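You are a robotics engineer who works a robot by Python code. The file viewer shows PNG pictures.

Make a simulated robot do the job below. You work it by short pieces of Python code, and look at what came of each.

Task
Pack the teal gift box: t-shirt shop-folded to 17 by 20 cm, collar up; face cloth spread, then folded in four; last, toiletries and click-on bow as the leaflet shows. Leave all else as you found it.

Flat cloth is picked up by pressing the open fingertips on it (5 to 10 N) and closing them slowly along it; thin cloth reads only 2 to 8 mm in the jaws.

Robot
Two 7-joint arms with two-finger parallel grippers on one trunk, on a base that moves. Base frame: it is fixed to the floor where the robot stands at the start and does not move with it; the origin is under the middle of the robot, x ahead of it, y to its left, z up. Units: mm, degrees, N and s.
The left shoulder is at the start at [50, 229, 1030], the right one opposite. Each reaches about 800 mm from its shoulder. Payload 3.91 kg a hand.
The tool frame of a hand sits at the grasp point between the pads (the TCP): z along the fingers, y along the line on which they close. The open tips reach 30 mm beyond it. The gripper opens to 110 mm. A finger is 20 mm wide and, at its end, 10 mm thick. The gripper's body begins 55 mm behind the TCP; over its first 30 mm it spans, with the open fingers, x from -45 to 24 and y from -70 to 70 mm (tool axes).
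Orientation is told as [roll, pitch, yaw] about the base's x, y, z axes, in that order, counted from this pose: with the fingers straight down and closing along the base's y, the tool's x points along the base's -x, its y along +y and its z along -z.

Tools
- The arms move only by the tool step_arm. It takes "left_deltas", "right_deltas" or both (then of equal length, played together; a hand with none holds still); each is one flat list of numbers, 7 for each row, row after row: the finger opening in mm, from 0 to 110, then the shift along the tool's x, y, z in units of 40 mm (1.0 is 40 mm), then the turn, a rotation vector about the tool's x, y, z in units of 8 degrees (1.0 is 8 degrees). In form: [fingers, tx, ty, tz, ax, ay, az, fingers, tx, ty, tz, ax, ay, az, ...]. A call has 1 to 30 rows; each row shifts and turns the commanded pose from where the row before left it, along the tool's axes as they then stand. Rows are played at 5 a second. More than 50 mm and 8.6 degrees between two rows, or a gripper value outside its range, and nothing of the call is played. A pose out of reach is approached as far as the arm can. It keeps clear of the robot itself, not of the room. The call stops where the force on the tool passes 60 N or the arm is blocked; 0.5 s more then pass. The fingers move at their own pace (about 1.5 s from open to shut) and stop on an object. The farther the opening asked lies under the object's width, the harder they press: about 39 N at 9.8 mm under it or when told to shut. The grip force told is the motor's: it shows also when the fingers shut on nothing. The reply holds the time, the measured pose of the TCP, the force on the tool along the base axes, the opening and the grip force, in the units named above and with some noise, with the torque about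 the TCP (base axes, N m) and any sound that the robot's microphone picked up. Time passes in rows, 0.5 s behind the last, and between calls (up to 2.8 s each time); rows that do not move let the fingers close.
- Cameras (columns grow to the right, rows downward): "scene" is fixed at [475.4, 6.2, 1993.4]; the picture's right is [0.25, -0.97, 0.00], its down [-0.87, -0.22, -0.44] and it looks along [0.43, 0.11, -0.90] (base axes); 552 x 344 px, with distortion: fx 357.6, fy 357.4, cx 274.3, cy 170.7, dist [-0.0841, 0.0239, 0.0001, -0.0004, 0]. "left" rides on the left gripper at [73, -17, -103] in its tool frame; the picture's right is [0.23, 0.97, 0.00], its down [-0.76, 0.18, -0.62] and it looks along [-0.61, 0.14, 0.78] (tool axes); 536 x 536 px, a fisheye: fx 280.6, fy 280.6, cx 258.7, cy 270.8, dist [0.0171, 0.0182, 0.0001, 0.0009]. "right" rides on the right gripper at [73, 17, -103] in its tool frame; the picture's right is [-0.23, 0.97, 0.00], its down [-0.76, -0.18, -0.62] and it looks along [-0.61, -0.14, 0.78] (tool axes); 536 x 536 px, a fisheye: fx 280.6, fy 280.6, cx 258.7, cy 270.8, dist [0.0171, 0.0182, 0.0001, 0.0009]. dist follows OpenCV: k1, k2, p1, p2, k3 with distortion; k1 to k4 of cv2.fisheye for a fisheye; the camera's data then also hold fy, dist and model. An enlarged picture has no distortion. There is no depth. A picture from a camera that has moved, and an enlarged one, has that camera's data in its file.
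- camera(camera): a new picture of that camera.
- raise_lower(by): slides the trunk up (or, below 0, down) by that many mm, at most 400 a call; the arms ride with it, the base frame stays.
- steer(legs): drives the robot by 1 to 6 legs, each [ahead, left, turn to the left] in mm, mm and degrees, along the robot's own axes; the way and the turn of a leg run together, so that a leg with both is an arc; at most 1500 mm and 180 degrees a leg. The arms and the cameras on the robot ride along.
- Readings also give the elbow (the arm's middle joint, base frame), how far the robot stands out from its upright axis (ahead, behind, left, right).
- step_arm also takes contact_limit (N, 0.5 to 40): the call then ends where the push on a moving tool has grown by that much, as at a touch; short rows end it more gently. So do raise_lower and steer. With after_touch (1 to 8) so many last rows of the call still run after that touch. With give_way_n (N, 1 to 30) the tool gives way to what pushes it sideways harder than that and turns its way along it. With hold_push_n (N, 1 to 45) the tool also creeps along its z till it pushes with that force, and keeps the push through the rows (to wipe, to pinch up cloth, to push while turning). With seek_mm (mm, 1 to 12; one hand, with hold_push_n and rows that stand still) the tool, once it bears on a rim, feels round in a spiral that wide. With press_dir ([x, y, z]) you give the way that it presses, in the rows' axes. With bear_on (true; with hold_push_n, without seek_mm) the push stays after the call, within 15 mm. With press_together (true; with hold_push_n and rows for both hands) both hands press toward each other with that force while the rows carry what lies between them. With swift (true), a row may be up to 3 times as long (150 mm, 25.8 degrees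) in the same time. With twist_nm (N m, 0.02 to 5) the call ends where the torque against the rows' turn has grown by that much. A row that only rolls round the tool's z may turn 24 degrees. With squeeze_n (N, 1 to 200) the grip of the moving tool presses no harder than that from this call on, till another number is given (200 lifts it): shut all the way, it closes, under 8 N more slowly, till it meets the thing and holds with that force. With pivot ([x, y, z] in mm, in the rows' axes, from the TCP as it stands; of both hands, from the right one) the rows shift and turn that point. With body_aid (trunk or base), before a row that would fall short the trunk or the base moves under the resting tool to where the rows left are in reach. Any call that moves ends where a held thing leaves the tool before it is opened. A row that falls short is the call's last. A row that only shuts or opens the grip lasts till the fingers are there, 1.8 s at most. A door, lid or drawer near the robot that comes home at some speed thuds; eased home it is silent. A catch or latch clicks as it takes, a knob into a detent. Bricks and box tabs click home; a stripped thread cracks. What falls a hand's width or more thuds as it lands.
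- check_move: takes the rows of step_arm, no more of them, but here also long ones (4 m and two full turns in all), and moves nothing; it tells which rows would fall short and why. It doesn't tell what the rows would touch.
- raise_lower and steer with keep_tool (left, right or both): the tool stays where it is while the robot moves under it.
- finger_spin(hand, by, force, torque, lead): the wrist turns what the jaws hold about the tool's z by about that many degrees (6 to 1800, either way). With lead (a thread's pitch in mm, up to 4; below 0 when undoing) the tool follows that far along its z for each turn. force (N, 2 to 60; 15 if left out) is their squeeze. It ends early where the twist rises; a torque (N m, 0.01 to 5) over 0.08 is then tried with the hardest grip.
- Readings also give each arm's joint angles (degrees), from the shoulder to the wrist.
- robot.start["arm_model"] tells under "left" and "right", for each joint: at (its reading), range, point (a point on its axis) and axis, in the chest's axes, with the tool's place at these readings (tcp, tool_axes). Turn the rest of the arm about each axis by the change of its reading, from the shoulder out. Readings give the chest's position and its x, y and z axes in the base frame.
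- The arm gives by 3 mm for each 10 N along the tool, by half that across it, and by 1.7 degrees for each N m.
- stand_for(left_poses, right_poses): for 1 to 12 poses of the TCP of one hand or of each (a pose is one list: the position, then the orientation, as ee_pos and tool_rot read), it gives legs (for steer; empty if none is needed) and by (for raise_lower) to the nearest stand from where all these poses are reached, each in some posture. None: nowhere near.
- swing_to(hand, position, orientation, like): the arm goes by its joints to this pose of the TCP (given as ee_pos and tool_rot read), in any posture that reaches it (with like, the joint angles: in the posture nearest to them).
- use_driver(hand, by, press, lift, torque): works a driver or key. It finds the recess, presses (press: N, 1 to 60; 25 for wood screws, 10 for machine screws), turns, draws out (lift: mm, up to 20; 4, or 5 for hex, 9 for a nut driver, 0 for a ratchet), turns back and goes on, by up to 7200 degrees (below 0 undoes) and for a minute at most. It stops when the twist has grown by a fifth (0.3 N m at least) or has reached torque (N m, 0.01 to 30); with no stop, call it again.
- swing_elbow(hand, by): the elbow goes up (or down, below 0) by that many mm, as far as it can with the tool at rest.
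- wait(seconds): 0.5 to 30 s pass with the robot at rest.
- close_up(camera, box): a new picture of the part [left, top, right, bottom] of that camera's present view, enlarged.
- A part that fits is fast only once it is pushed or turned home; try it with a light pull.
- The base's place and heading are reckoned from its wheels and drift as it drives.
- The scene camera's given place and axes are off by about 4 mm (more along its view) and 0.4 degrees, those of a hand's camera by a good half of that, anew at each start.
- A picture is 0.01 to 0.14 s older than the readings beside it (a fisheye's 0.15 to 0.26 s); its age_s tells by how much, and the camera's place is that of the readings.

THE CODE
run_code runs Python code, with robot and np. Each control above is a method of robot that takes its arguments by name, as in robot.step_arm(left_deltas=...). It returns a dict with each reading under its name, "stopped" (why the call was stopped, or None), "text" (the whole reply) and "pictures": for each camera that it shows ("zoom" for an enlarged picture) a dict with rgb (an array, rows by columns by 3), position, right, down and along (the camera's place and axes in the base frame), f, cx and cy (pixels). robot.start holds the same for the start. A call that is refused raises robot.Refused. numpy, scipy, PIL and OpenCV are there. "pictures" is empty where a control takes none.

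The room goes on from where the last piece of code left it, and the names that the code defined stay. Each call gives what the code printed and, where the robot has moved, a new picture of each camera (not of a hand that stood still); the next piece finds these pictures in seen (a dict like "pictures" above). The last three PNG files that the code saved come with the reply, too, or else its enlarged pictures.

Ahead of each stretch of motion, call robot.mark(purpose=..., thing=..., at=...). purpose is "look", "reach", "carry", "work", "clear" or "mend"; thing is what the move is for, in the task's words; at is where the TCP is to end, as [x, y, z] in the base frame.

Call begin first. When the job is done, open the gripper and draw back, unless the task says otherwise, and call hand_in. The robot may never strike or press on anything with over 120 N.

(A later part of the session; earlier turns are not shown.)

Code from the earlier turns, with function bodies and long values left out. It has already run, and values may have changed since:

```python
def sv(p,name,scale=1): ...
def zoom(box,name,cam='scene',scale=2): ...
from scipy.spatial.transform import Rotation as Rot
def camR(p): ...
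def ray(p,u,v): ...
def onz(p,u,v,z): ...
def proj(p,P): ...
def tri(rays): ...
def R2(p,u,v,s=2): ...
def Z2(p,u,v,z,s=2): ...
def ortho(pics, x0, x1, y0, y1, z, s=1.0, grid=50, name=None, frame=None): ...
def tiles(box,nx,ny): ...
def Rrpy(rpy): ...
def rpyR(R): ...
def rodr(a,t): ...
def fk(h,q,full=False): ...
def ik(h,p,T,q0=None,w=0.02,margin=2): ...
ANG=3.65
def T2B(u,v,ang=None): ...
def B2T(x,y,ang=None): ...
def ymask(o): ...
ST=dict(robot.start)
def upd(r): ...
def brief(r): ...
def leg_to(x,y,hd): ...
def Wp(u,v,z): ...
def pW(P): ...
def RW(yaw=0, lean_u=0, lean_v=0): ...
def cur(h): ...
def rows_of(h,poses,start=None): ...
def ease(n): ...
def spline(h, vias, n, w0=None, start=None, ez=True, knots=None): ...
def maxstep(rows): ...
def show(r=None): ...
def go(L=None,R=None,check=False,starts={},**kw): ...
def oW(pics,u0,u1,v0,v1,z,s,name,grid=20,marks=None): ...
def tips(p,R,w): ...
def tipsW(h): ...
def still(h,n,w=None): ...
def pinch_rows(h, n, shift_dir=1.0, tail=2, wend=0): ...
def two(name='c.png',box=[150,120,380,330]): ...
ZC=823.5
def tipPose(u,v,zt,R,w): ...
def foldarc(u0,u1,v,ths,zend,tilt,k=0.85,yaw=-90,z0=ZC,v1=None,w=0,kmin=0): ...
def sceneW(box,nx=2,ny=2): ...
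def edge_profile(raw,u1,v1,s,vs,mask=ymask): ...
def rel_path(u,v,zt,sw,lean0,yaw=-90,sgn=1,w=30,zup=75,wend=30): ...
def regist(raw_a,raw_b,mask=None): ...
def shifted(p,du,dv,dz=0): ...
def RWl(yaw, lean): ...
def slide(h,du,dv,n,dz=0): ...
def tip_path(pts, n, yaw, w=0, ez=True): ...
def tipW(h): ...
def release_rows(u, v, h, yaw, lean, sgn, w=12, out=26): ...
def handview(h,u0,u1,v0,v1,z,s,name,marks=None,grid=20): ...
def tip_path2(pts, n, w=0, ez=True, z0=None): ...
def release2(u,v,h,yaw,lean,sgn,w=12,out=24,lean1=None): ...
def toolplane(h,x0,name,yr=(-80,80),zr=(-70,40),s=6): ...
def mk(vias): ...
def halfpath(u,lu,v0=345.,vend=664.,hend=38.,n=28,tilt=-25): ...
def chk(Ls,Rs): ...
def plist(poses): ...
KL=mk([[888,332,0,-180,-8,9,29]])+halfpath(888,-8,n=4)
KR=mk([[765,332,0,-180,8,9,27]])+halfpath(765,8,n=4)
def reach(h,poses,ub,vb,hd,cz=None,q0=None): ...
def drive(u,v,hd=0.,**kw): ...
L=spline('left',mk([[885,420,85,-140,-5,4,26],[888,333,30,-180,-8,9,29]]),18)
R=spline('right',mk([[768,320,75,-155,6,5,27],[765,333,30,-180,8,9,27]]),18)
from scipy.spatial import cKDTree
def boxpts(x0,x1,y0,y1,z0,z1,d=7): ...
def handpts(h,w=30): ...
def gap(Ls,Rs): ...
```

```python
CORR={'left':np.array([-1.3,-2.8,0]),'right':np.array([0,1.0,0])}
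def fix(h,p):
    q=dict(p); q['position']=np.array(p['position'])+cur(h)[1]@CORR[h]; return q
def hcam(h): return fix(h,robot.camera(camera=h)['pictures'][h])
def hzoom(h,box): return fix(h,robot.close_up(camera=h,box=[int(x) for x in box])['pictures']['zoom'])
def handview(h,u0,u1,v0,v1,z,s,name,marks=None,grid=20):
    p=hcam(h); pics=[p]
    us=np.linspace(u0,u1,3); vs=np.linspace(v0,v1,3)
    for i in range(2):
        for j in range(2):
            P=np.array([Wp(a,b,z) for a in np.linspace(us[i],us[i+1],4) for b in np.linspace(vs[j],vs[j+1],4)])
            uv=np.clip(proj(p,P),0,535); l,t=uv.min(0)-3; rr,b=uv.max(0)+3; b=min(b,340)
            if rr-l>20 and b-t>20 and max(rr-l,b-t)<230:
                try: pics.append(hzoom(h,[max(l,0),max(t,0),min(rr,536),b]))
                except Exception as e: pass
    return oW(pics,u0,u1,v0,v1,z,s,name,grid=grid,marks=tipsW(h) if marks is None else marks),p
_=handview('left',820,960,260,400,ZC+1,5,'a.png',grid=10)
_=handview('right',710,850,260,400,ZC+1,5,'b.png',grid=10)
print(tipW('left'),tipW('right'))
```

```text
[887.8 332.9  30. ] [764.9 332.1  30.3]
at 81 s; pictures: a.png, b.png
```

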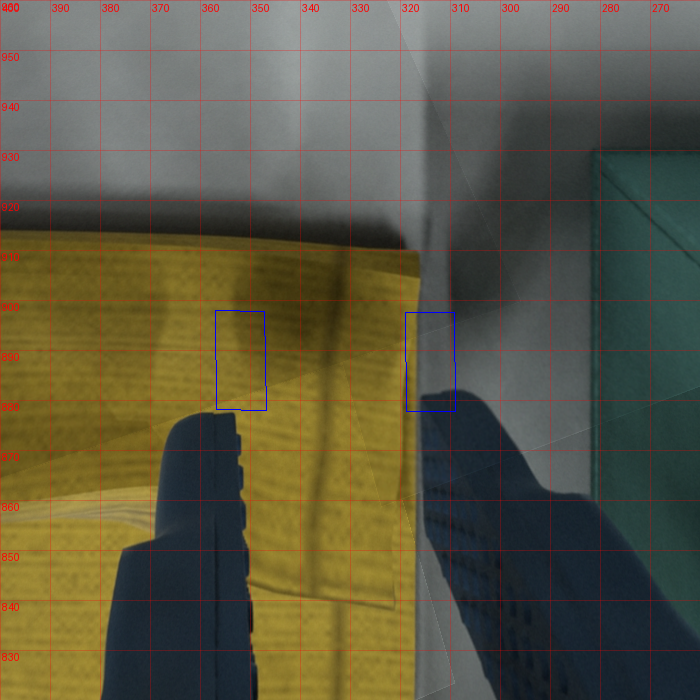

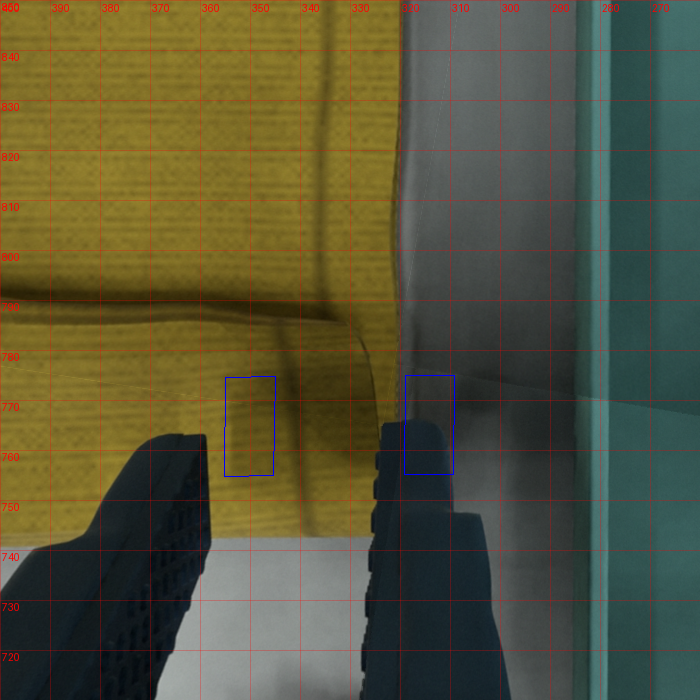

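```python
L=spline('left',mk([[889,327,10,-180,-8,9,29]]),4); R=spline('right',mk([[764,330.5,10,-180,8,9,27]]),4)
r=go(L,R)
r=go(still('left',6),still('right',6),hold_push_n=6); two()
print(tipW('left'),tipW('right'))
```

```text
t=82.6 stopped=None
  left W [892.9 321.9 863.3] rpyW [  -8.9   -8.  -179.2] F [0.0, 0.6, -0.6] w 28.4 gf 0.1 elbW [ 781.9  555.3 1100. ] q [  87.  -14. -101.   52.   98.  -91. -114.]
  right W [760.2 326.8 863. ] rpyW [ -9.    8.  179.4] F [-1.0, 0.7, -1.1] w 26.4 gf 0.0 elbW [ 716.2   -2.5 1052. ] q [  74.   43.  -90.  134. -114.   82.   91.]
  >> left joints allow a turn about the tool's z of: [50.0, -290.0] | right joints allow a turn about the tool's z of: [100.0, -280.0]
t=84.0 stopped=None
  left W [892.  323.7 855.3] rpyW [  -8.9   -7.5 -179.5] F [2.8, -0.7, 6.1] w 28.4 gf 0.0 elbW [ 782.   557.3 1095.8] q [  86.  -14. -102.   52.   97.  -90. -114.]
  right W [760.7 328.1 855. ] rpyW [ -8.9   8.  179.3] F [-3.0, -0.6, 6.9] w 26.4 gf 0.0 elbW [ 716.5   -0.6 1048.1] q [  73.   42.  -90.  133. -116.   81.   91.]
  >> left joints allow a turn about the tool's z of: [50.0, -290.0] | right joints allow a turn about the tool's z of: [100.0, -280.0]
[888.1 328.3   2.4] [764.9 332.7   2.1]
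at 84 s; pictures: scene, right, left, c.png
```

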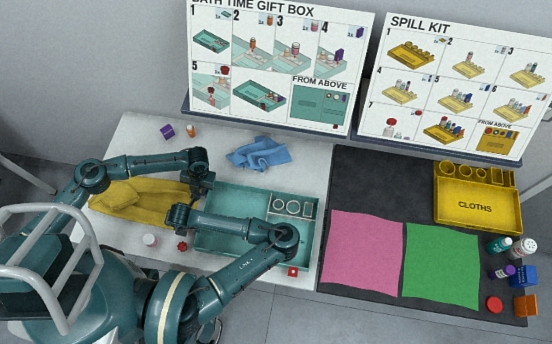

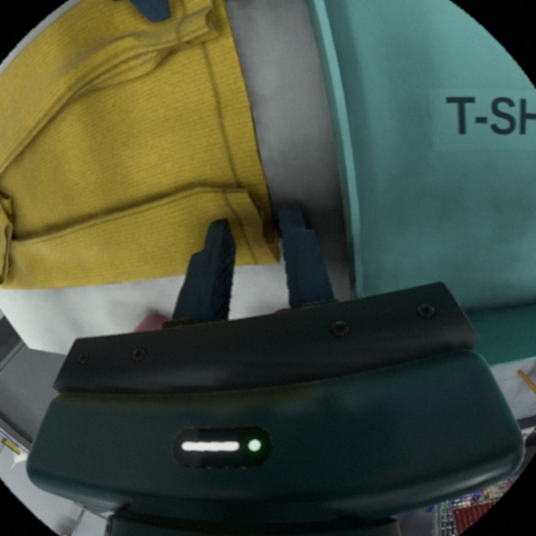

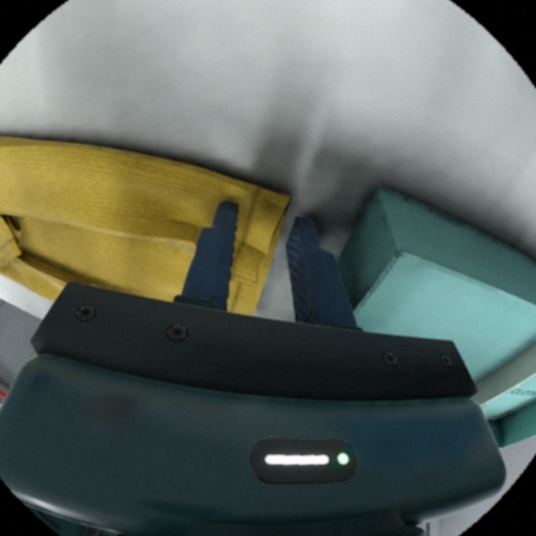

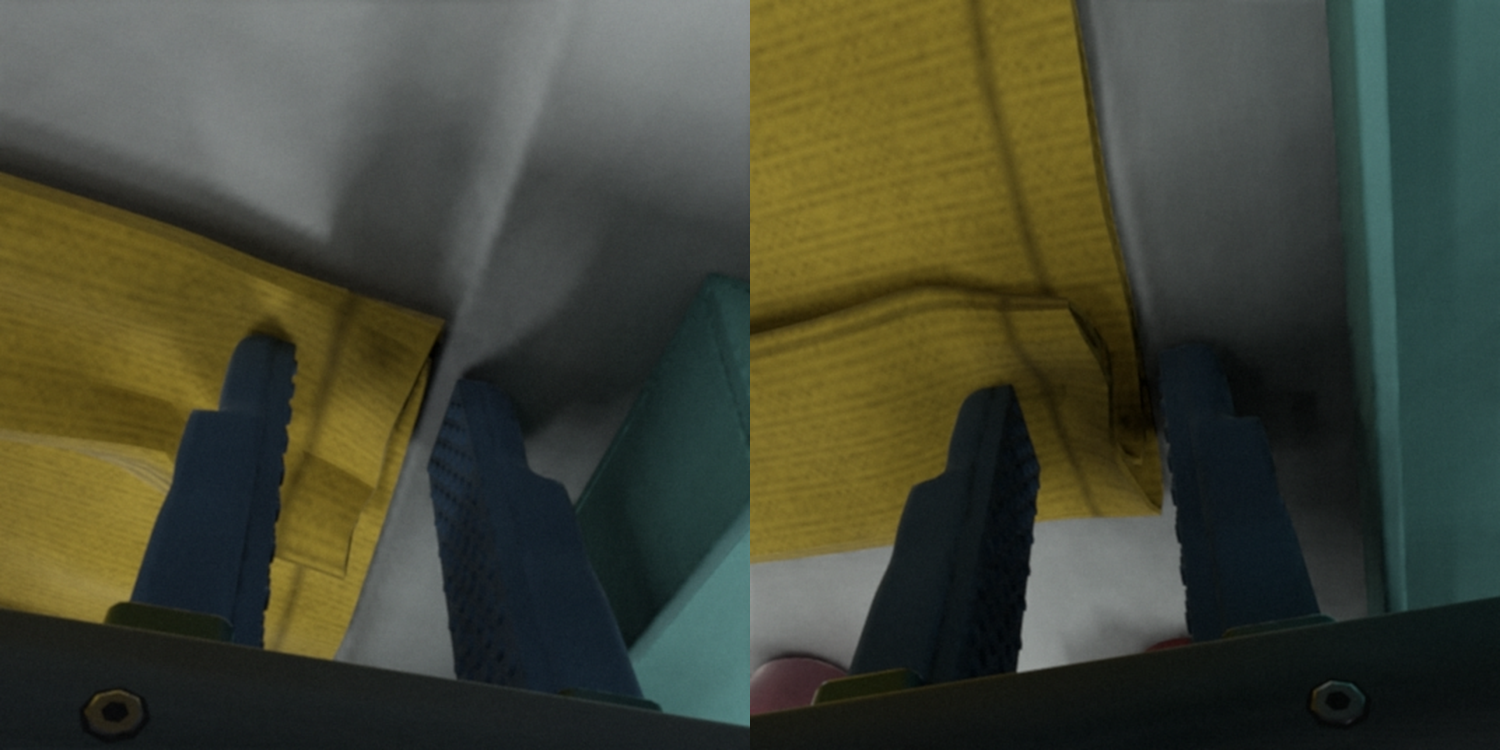

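```python
robot.mark(purpose='work',thing='t-shirt (pinch hem)',at=list(Wp(892,336,857)))
r=go(pinch_rows('left',7,shift_dir=-1),pinch_rows('right',7,shift_dir=-1)); two()
print(tipW('left'),tipW('right'))
```

```text
t=90.9 stopped=None
  left W [891.5 337.2 855.5] rpyW [  -9.1   -7.8 -179.5] F [-0.5, -0.7, 2.9] w 3.3 gf 39.4 elbW [ 787.  572. 1096.] q [  86.  -11. -101.   56.   96.  -90. -113.]
  right W [761.3 339.9 855.5] rpyW [ -9.    8.1 179.5] F [-1.2, -1.2, 4.6] w 4.3 gf 10.5 elbW [ 724.    10.1 1044.9] q [  72.   40.  -90.  132. -116.   82.   92.]
  >> left joints allow a turn about the tool's z of: [60.0, -290.0] | right joints allow a turn about the tool's z of: [100.0, -290.0]
[887.4 341.9   2.7] [765.5 344.6   2.7]
at 91 s; pictures: scene, right, left, c.png
```

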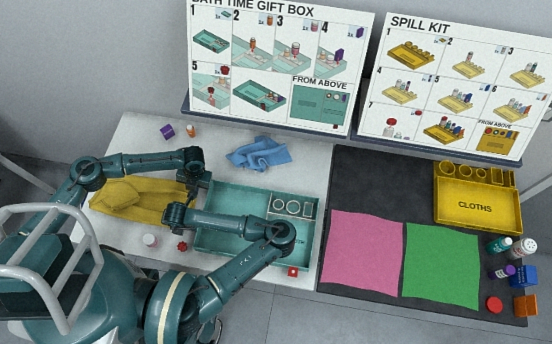

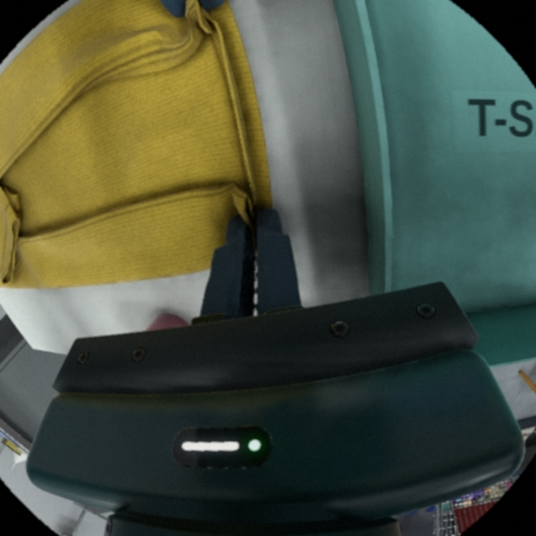

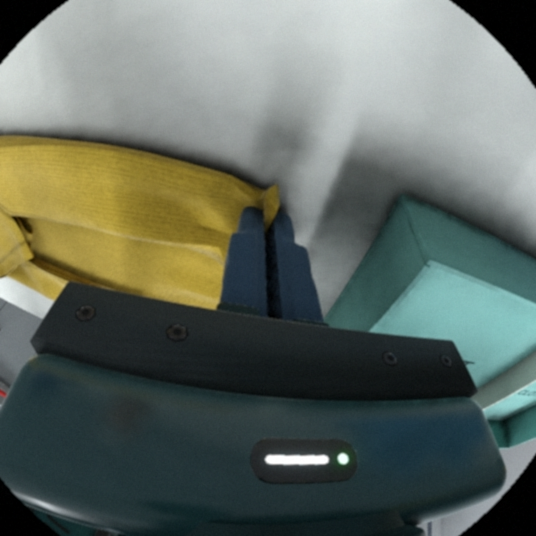

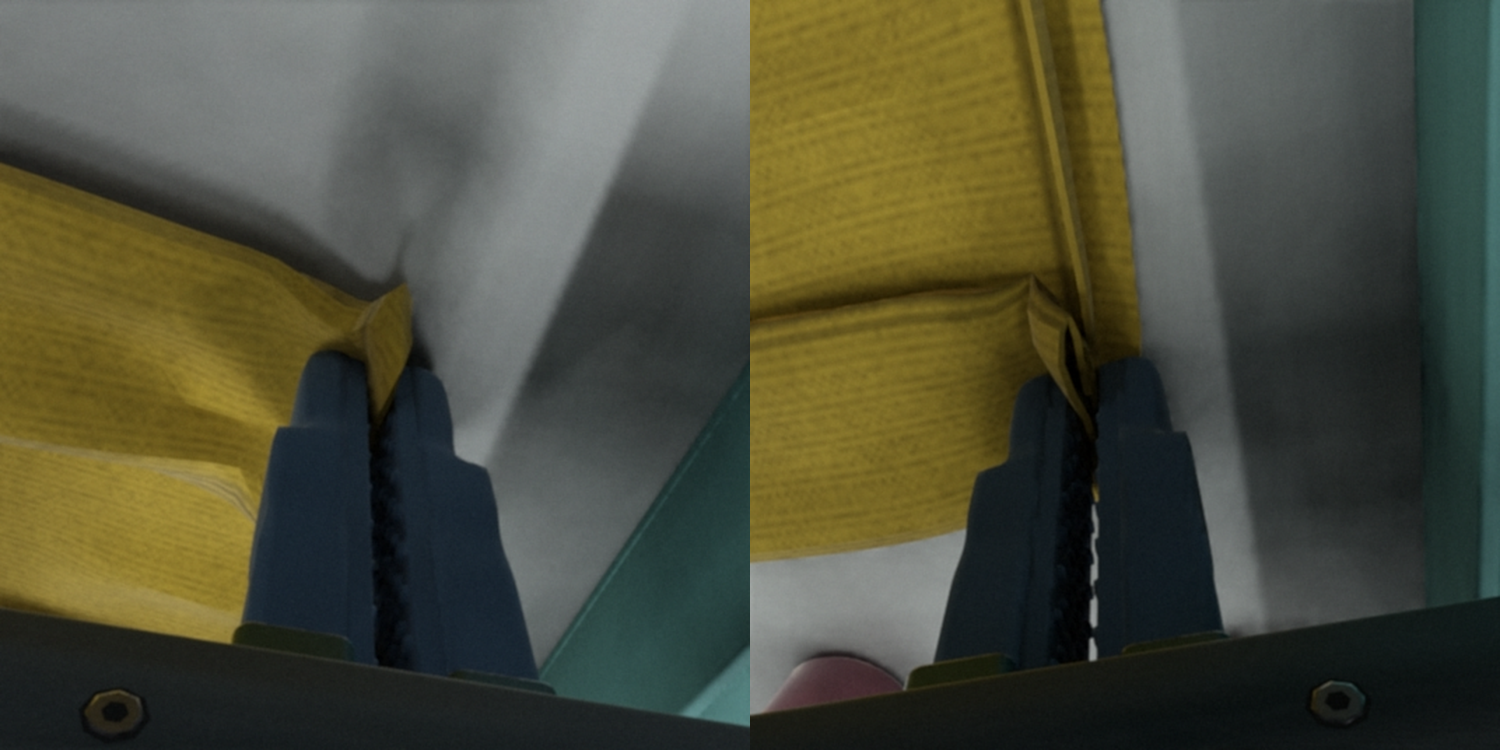

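```python
def half_rows(h,pts,n):
    u,v0,lu={'left':(887.4,341.9,-8),'right':(765.5,344.6,8)}[h]
    return tip_path2([[u,v0+a[0],a[1],-180,lu,a[2]] for a in pts],n)
P1=[[0,2.7,9],[13,44,8],[46,98,4],[98,146,-3]]
L=half_rows('left',P1,12); R=half_rows('right',P1,12)
print(gap(L,R)); go(L,R,check=True)
robot.mark(purpose='work',thing='t-shirt (fold hem up to the collar)',at=list(Wp(892,680,885)))
r=go(L,R)
T=sceneW([70,130,220,255])
raw=oW(T,700,1020,280,750,ZC,2.6,'a.png')
```

```text
[16. 16. 16. 16. 16. 16. 16. 16. 16. 16. 16. 16.]
{'left_deltas': array([22.4,  1.9]), 'right_deltas': array([22.4,  1.9])}
every row is in reach
t=93.8 stopped=None
  left W [891.7 441.4 997.7] rpyW [  2.7  -8.  179.8] F [-0.5, 0.3, -0.5] w 3.0 gf 38.6 elbW [ 787.6  720.4 1164.1] q [  98.   16.  -90.   84.  106.  -94. -112.]
  right W [761.3 443.5 997.2] rpyW [   2.8    8.1 -179.9] F [-0.6, 0.0, -1.1] w 4.3 gf 10.0 elbW [ 792.8  159.9 1155.1] q [ 96.  10. -83. 114. -88. 100. 104.]
  >> left joints allow a turn about the tool's z of: [60.0, -310.0] | right joints allow a turn about the tool's z of: [70.0, -270.0]
at 94 s; pictures: scene, right, left, a.png
```

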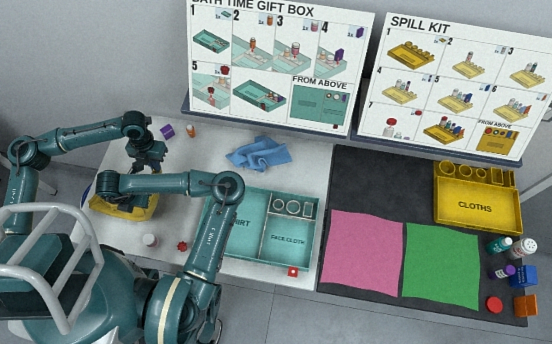

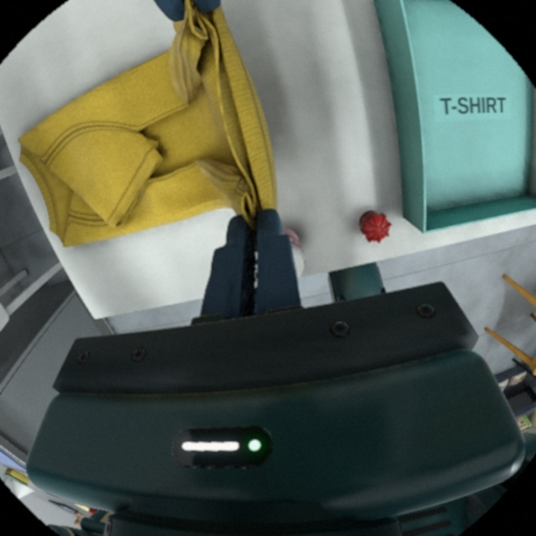

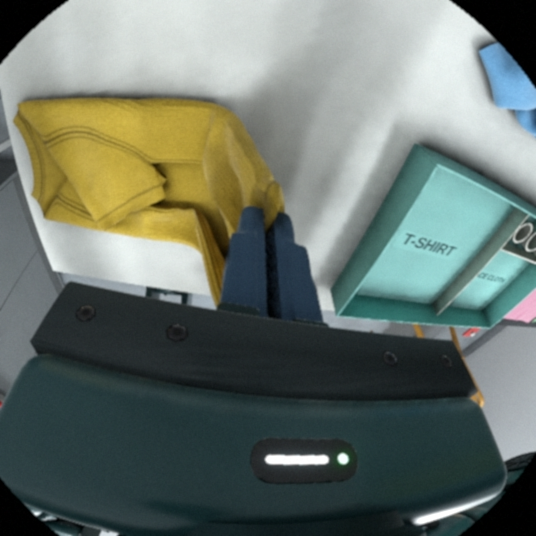

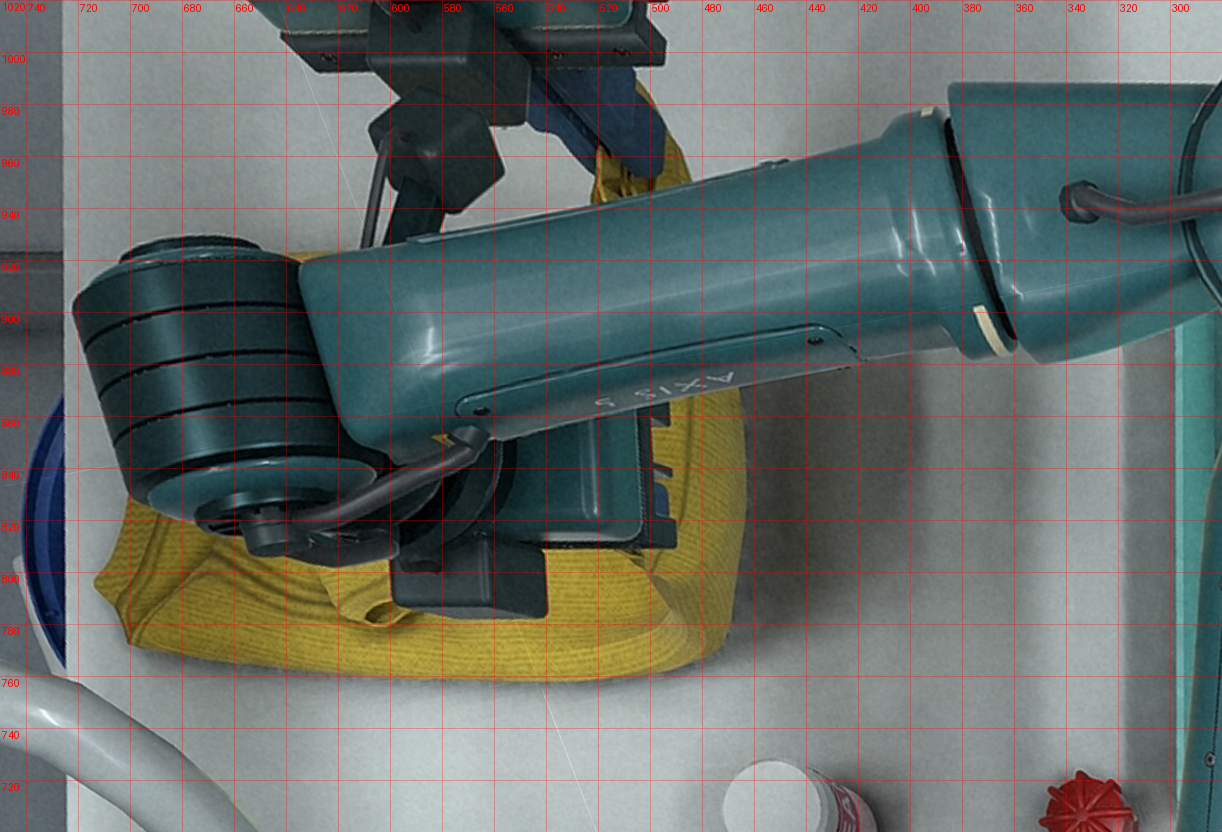

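```python
sv(hzoom('right',[130,0,300,230]),'a.png',1.8); sv(hzoom('left',[130,80,310,300]),'b.png',1.8)
```

```text
at 94 s; pictures: a.png, b.png
```

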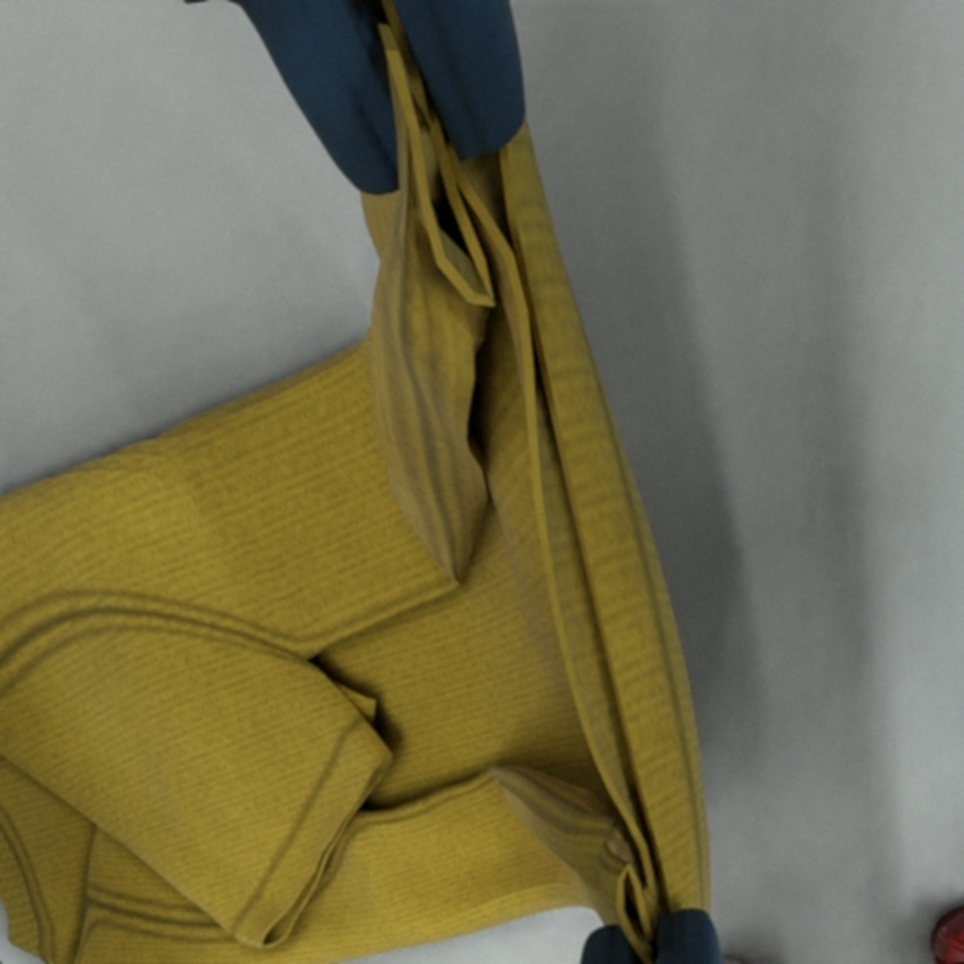

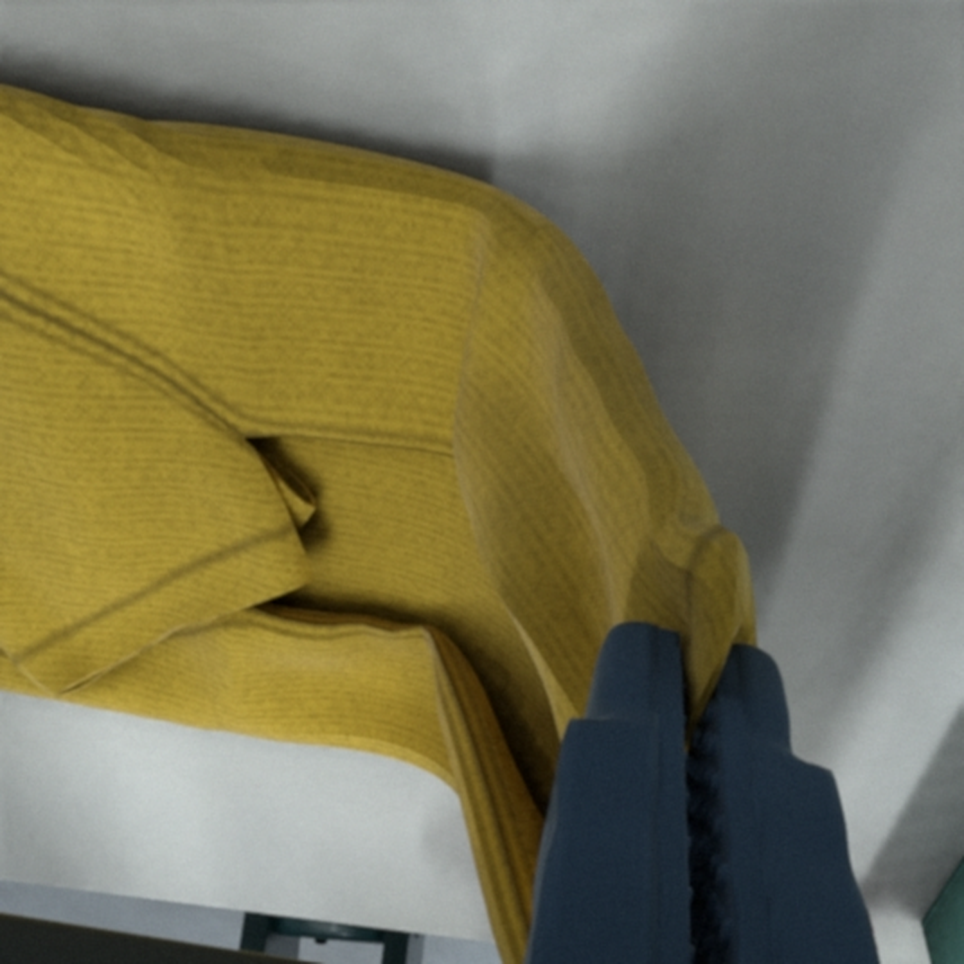

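```python
r=drive(436,562,0)
print(tipW('left'),tipW('right'))
_=handview('left',720,940,440,740,ZC+2,3.4,'a.png')
_=handview('right',720,940,440,740,ZC+2,3.4,'b.png')
```

```text
t=95.8 stopped=None
  left W [891.5 585.9 997.6] rpyW [   3.    -7.9 -179.8] F [-0.8, 0.3, -0.6] w 3.0 gf 38.6 elbW [ 784.7  865.8 1163.9] q [  98.   17.  -90.   84.  106.  -94. -112.]
  right W [761.3 587.  997.2] rpyW [   2.7    8.1 -179.4] F [-0.6, -0.2, -1.0] w 4.3 gf 10.6 elbW [ 794.8  303.  1155. ] q [ 96.  10. -83. 114. -88. 100. 104.]
  base W [435.2 562.2] hd 0.6
[887.4 584.4 144.4] [765.6 585.7 144. ]
at 96 s; pictures: scene, right, left, a.png, b.png
```

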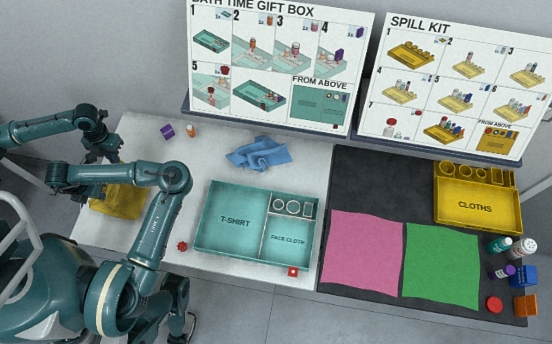

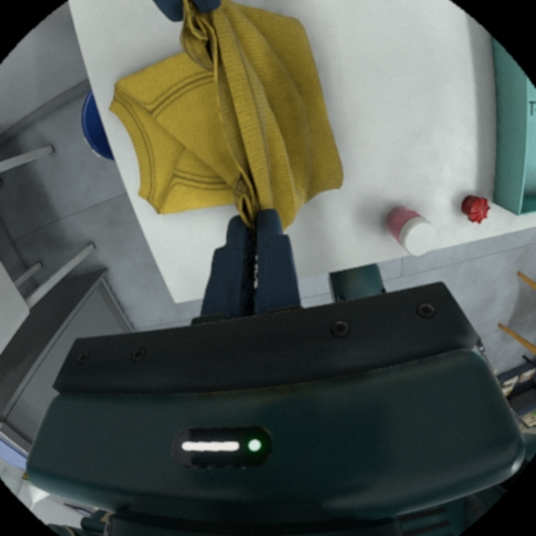

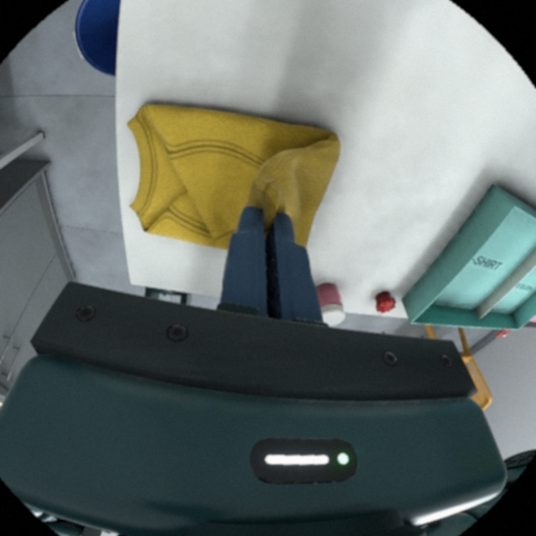

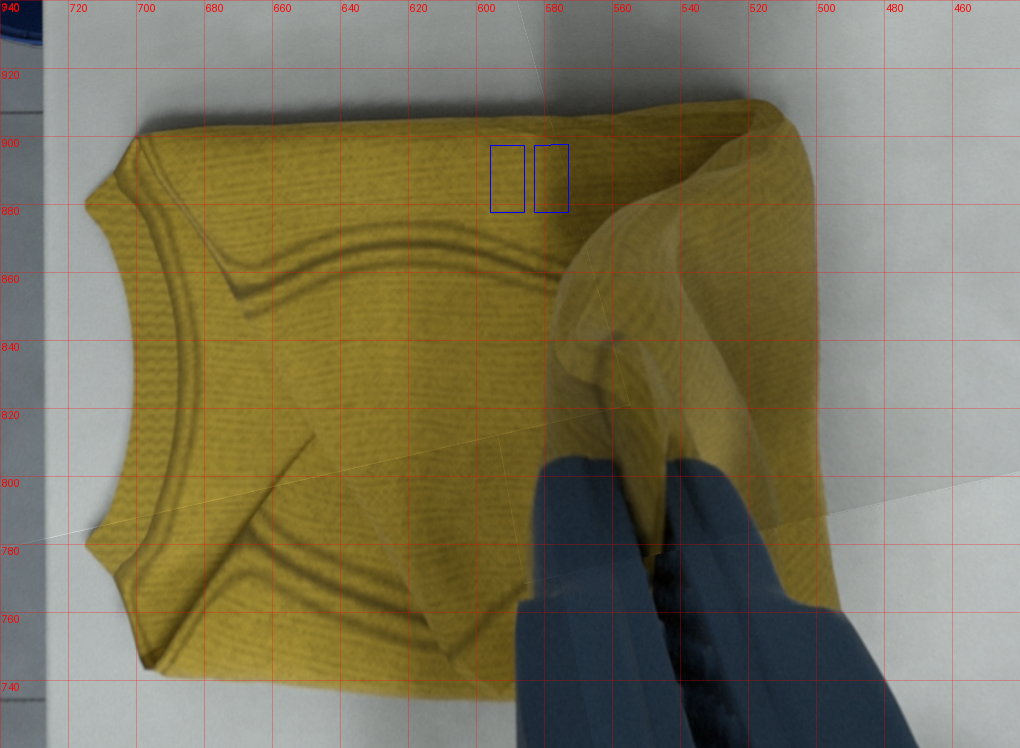

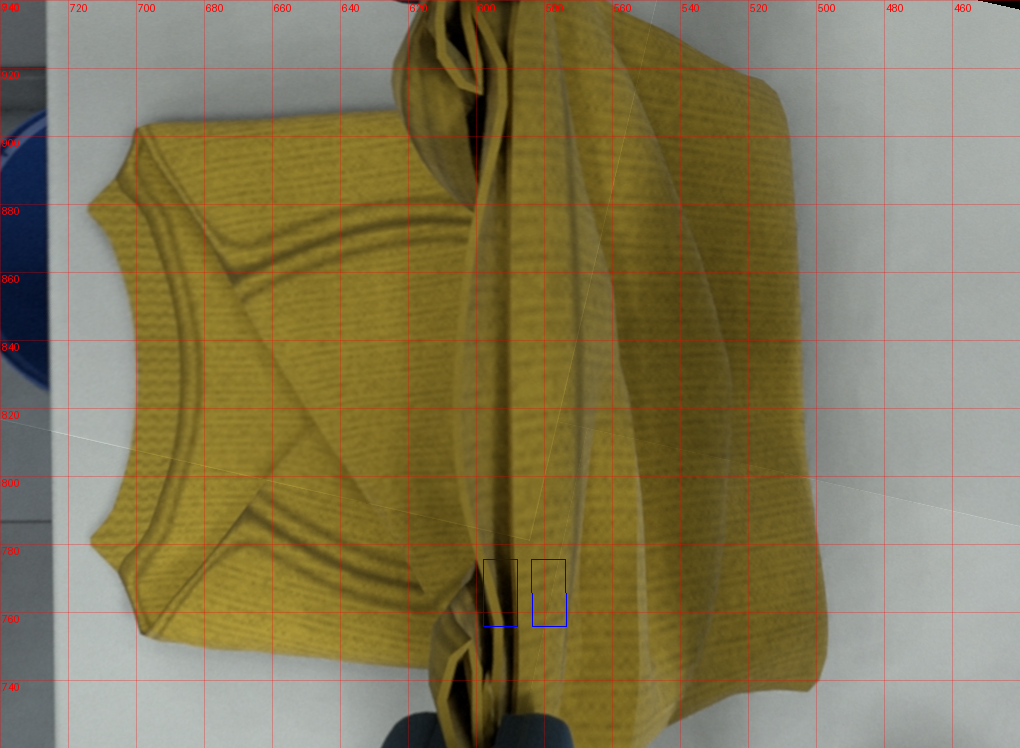

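```python
def hr(h,pts,n):
    u,dv,lu={'left':(887.4,0,-8),'right':(765.5,2,8)}[h]
    return tip_path2([[u,a[0]+dv,a[1],-180,lu,a[2]] for a in pts],n)
P2=[[584,144,-3],[617,115,-11],[643,80,-19],[660,42,-25]]
L=hr('left',P2,12); R=hr('right',P2,12)
print(gap(L,R)); r=go(L,R,check=True)
```

```text
[16. 16. 16. 16. 16. 16. 16. 16. 16. 16. 16. 16.]
{'left_deltas': array([15.6,  2.7]), 'right_deltas': array([15.6,  2.7])}
every row is in reach
at 96 s; pictures: scene
```

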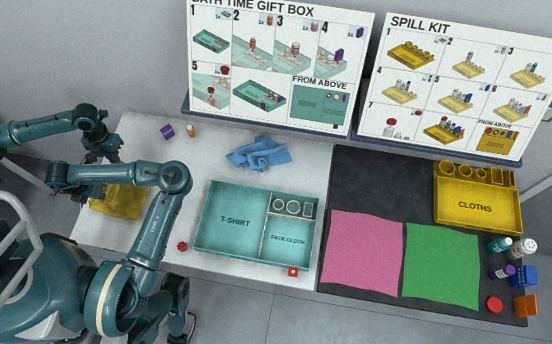

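```python
r=go(L,R); print(tipW('left'),tipW('right'))
_=handview('left',720,940,440,740,ZC+2,3.4,'a.png')
_=handview('right',720,940,440,740,ZC+2,3.4,'b.png')
```

```text
t=99.0 stopped=None
  left W [891.4 673.3 892.3] rpyW [ 25.1  -7.7 178.2] F [-0.5, -0.2, 0.1] w 3.0 gf 39.5 elbW [ 726.1  985.8 1077. ] q [  80.   41.  -86.   96.  104.  -73. -129.]
  right W [761.6 674.3 892.4] rpyW [  24.9    8.1 -178. ] F [-0.6, -0.4, -1.1] w 4.0 gf 10.5 elbW [ 769.   465.1 1142. ] q [  96.  -21. -105.   82.  -86.  100.  101.]
  >> left joints allow a turn about the tool's z of: [40.0, -330.0] | right joints allow a turn about the tool's z of: [70.0, -270.0]
[887.3 660.7  41.9] [765.8 661.8  42. ]
at 99 s; pictures: scene, right, left, a.png, b.png
```

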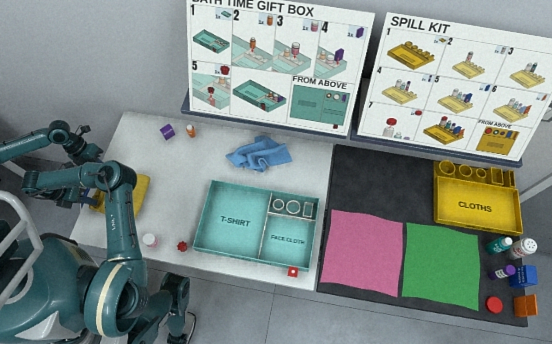

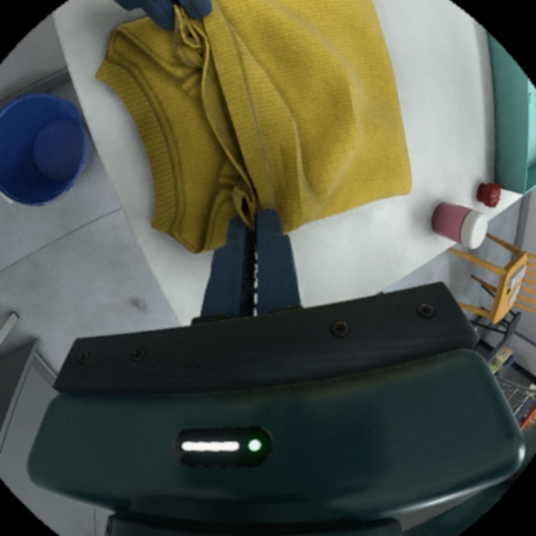

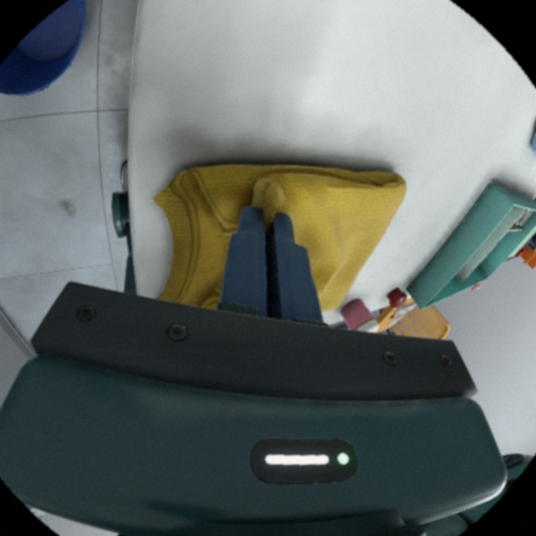

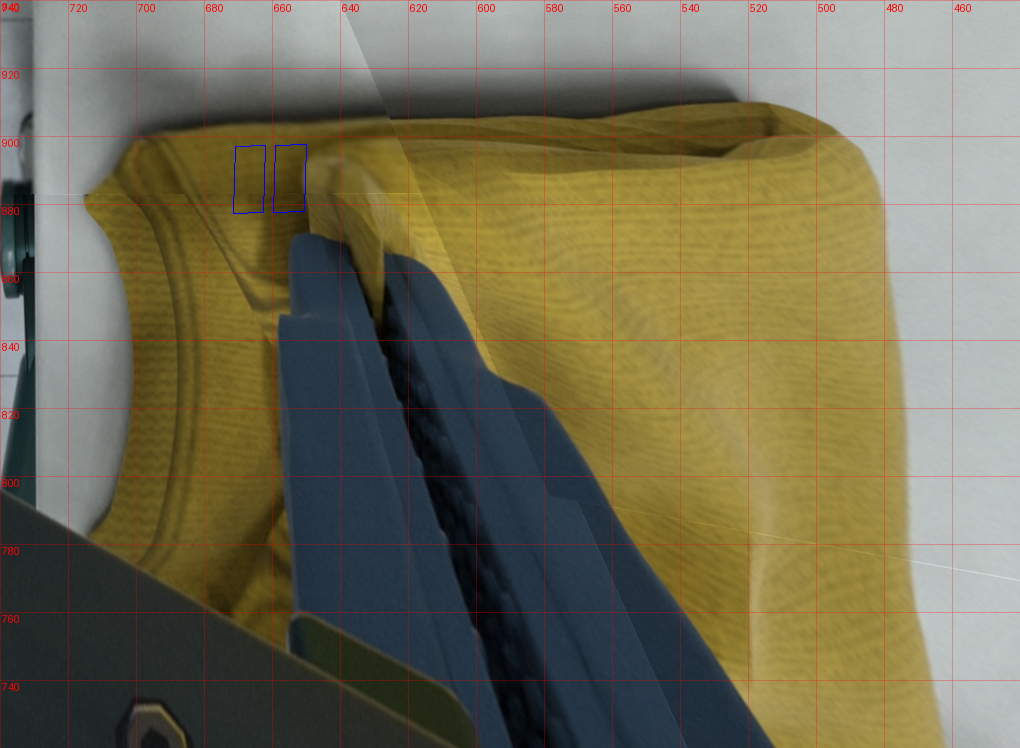

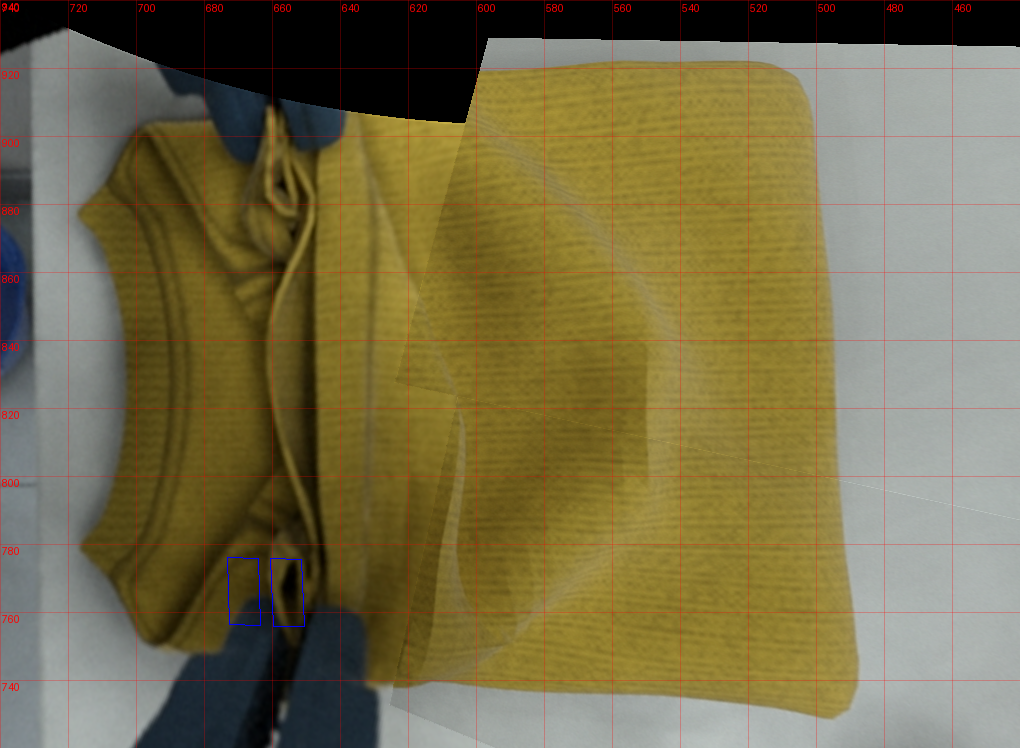

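```python
T=[robot.close_up(camera='scene',box=[105,160,170,230])['pictures']['zoom']]
raw=oW(T,720,940,440,740,ZC+2,3.4,'a.png')
def vprofile(raw,u1,v1,s,us,mask=ymask):
    m=mask(raw); out=[]
    for u in us:
        idx=np.nonzero(m[int((u1-u)*s)])[0]
        if len(idx): out.append((u,float(round(v1-(idx.max()+1)/s,1)),float(round(v1-idx.min()/s,1))))
    return out
print(vprofile(raw,940,740,3.4,range(760,930,20)))
print(pW(hcam('left')['position']),pW(hcam('right')['position']))
sv(hzoom('left',[140,120,420,300]),'b.png',2); sv(hzoom('right',[150,0,420,260]),'c.png',2)
```

```text
[(780, 517.9, 701.8), (800, 515.9, 675.6), (820, 514.7, 700.6), (840, 514.4, 698.2), (860, 515.3, 564.1), (880, 515.9, 562.1), (900, 516.8, 563.2), (920, 518.2, 569.7)]
[975.9 733.  966.7] [ 819.1  703.3 1001.7]
at 99 s; pictures: a.png, b.png, c.png
```

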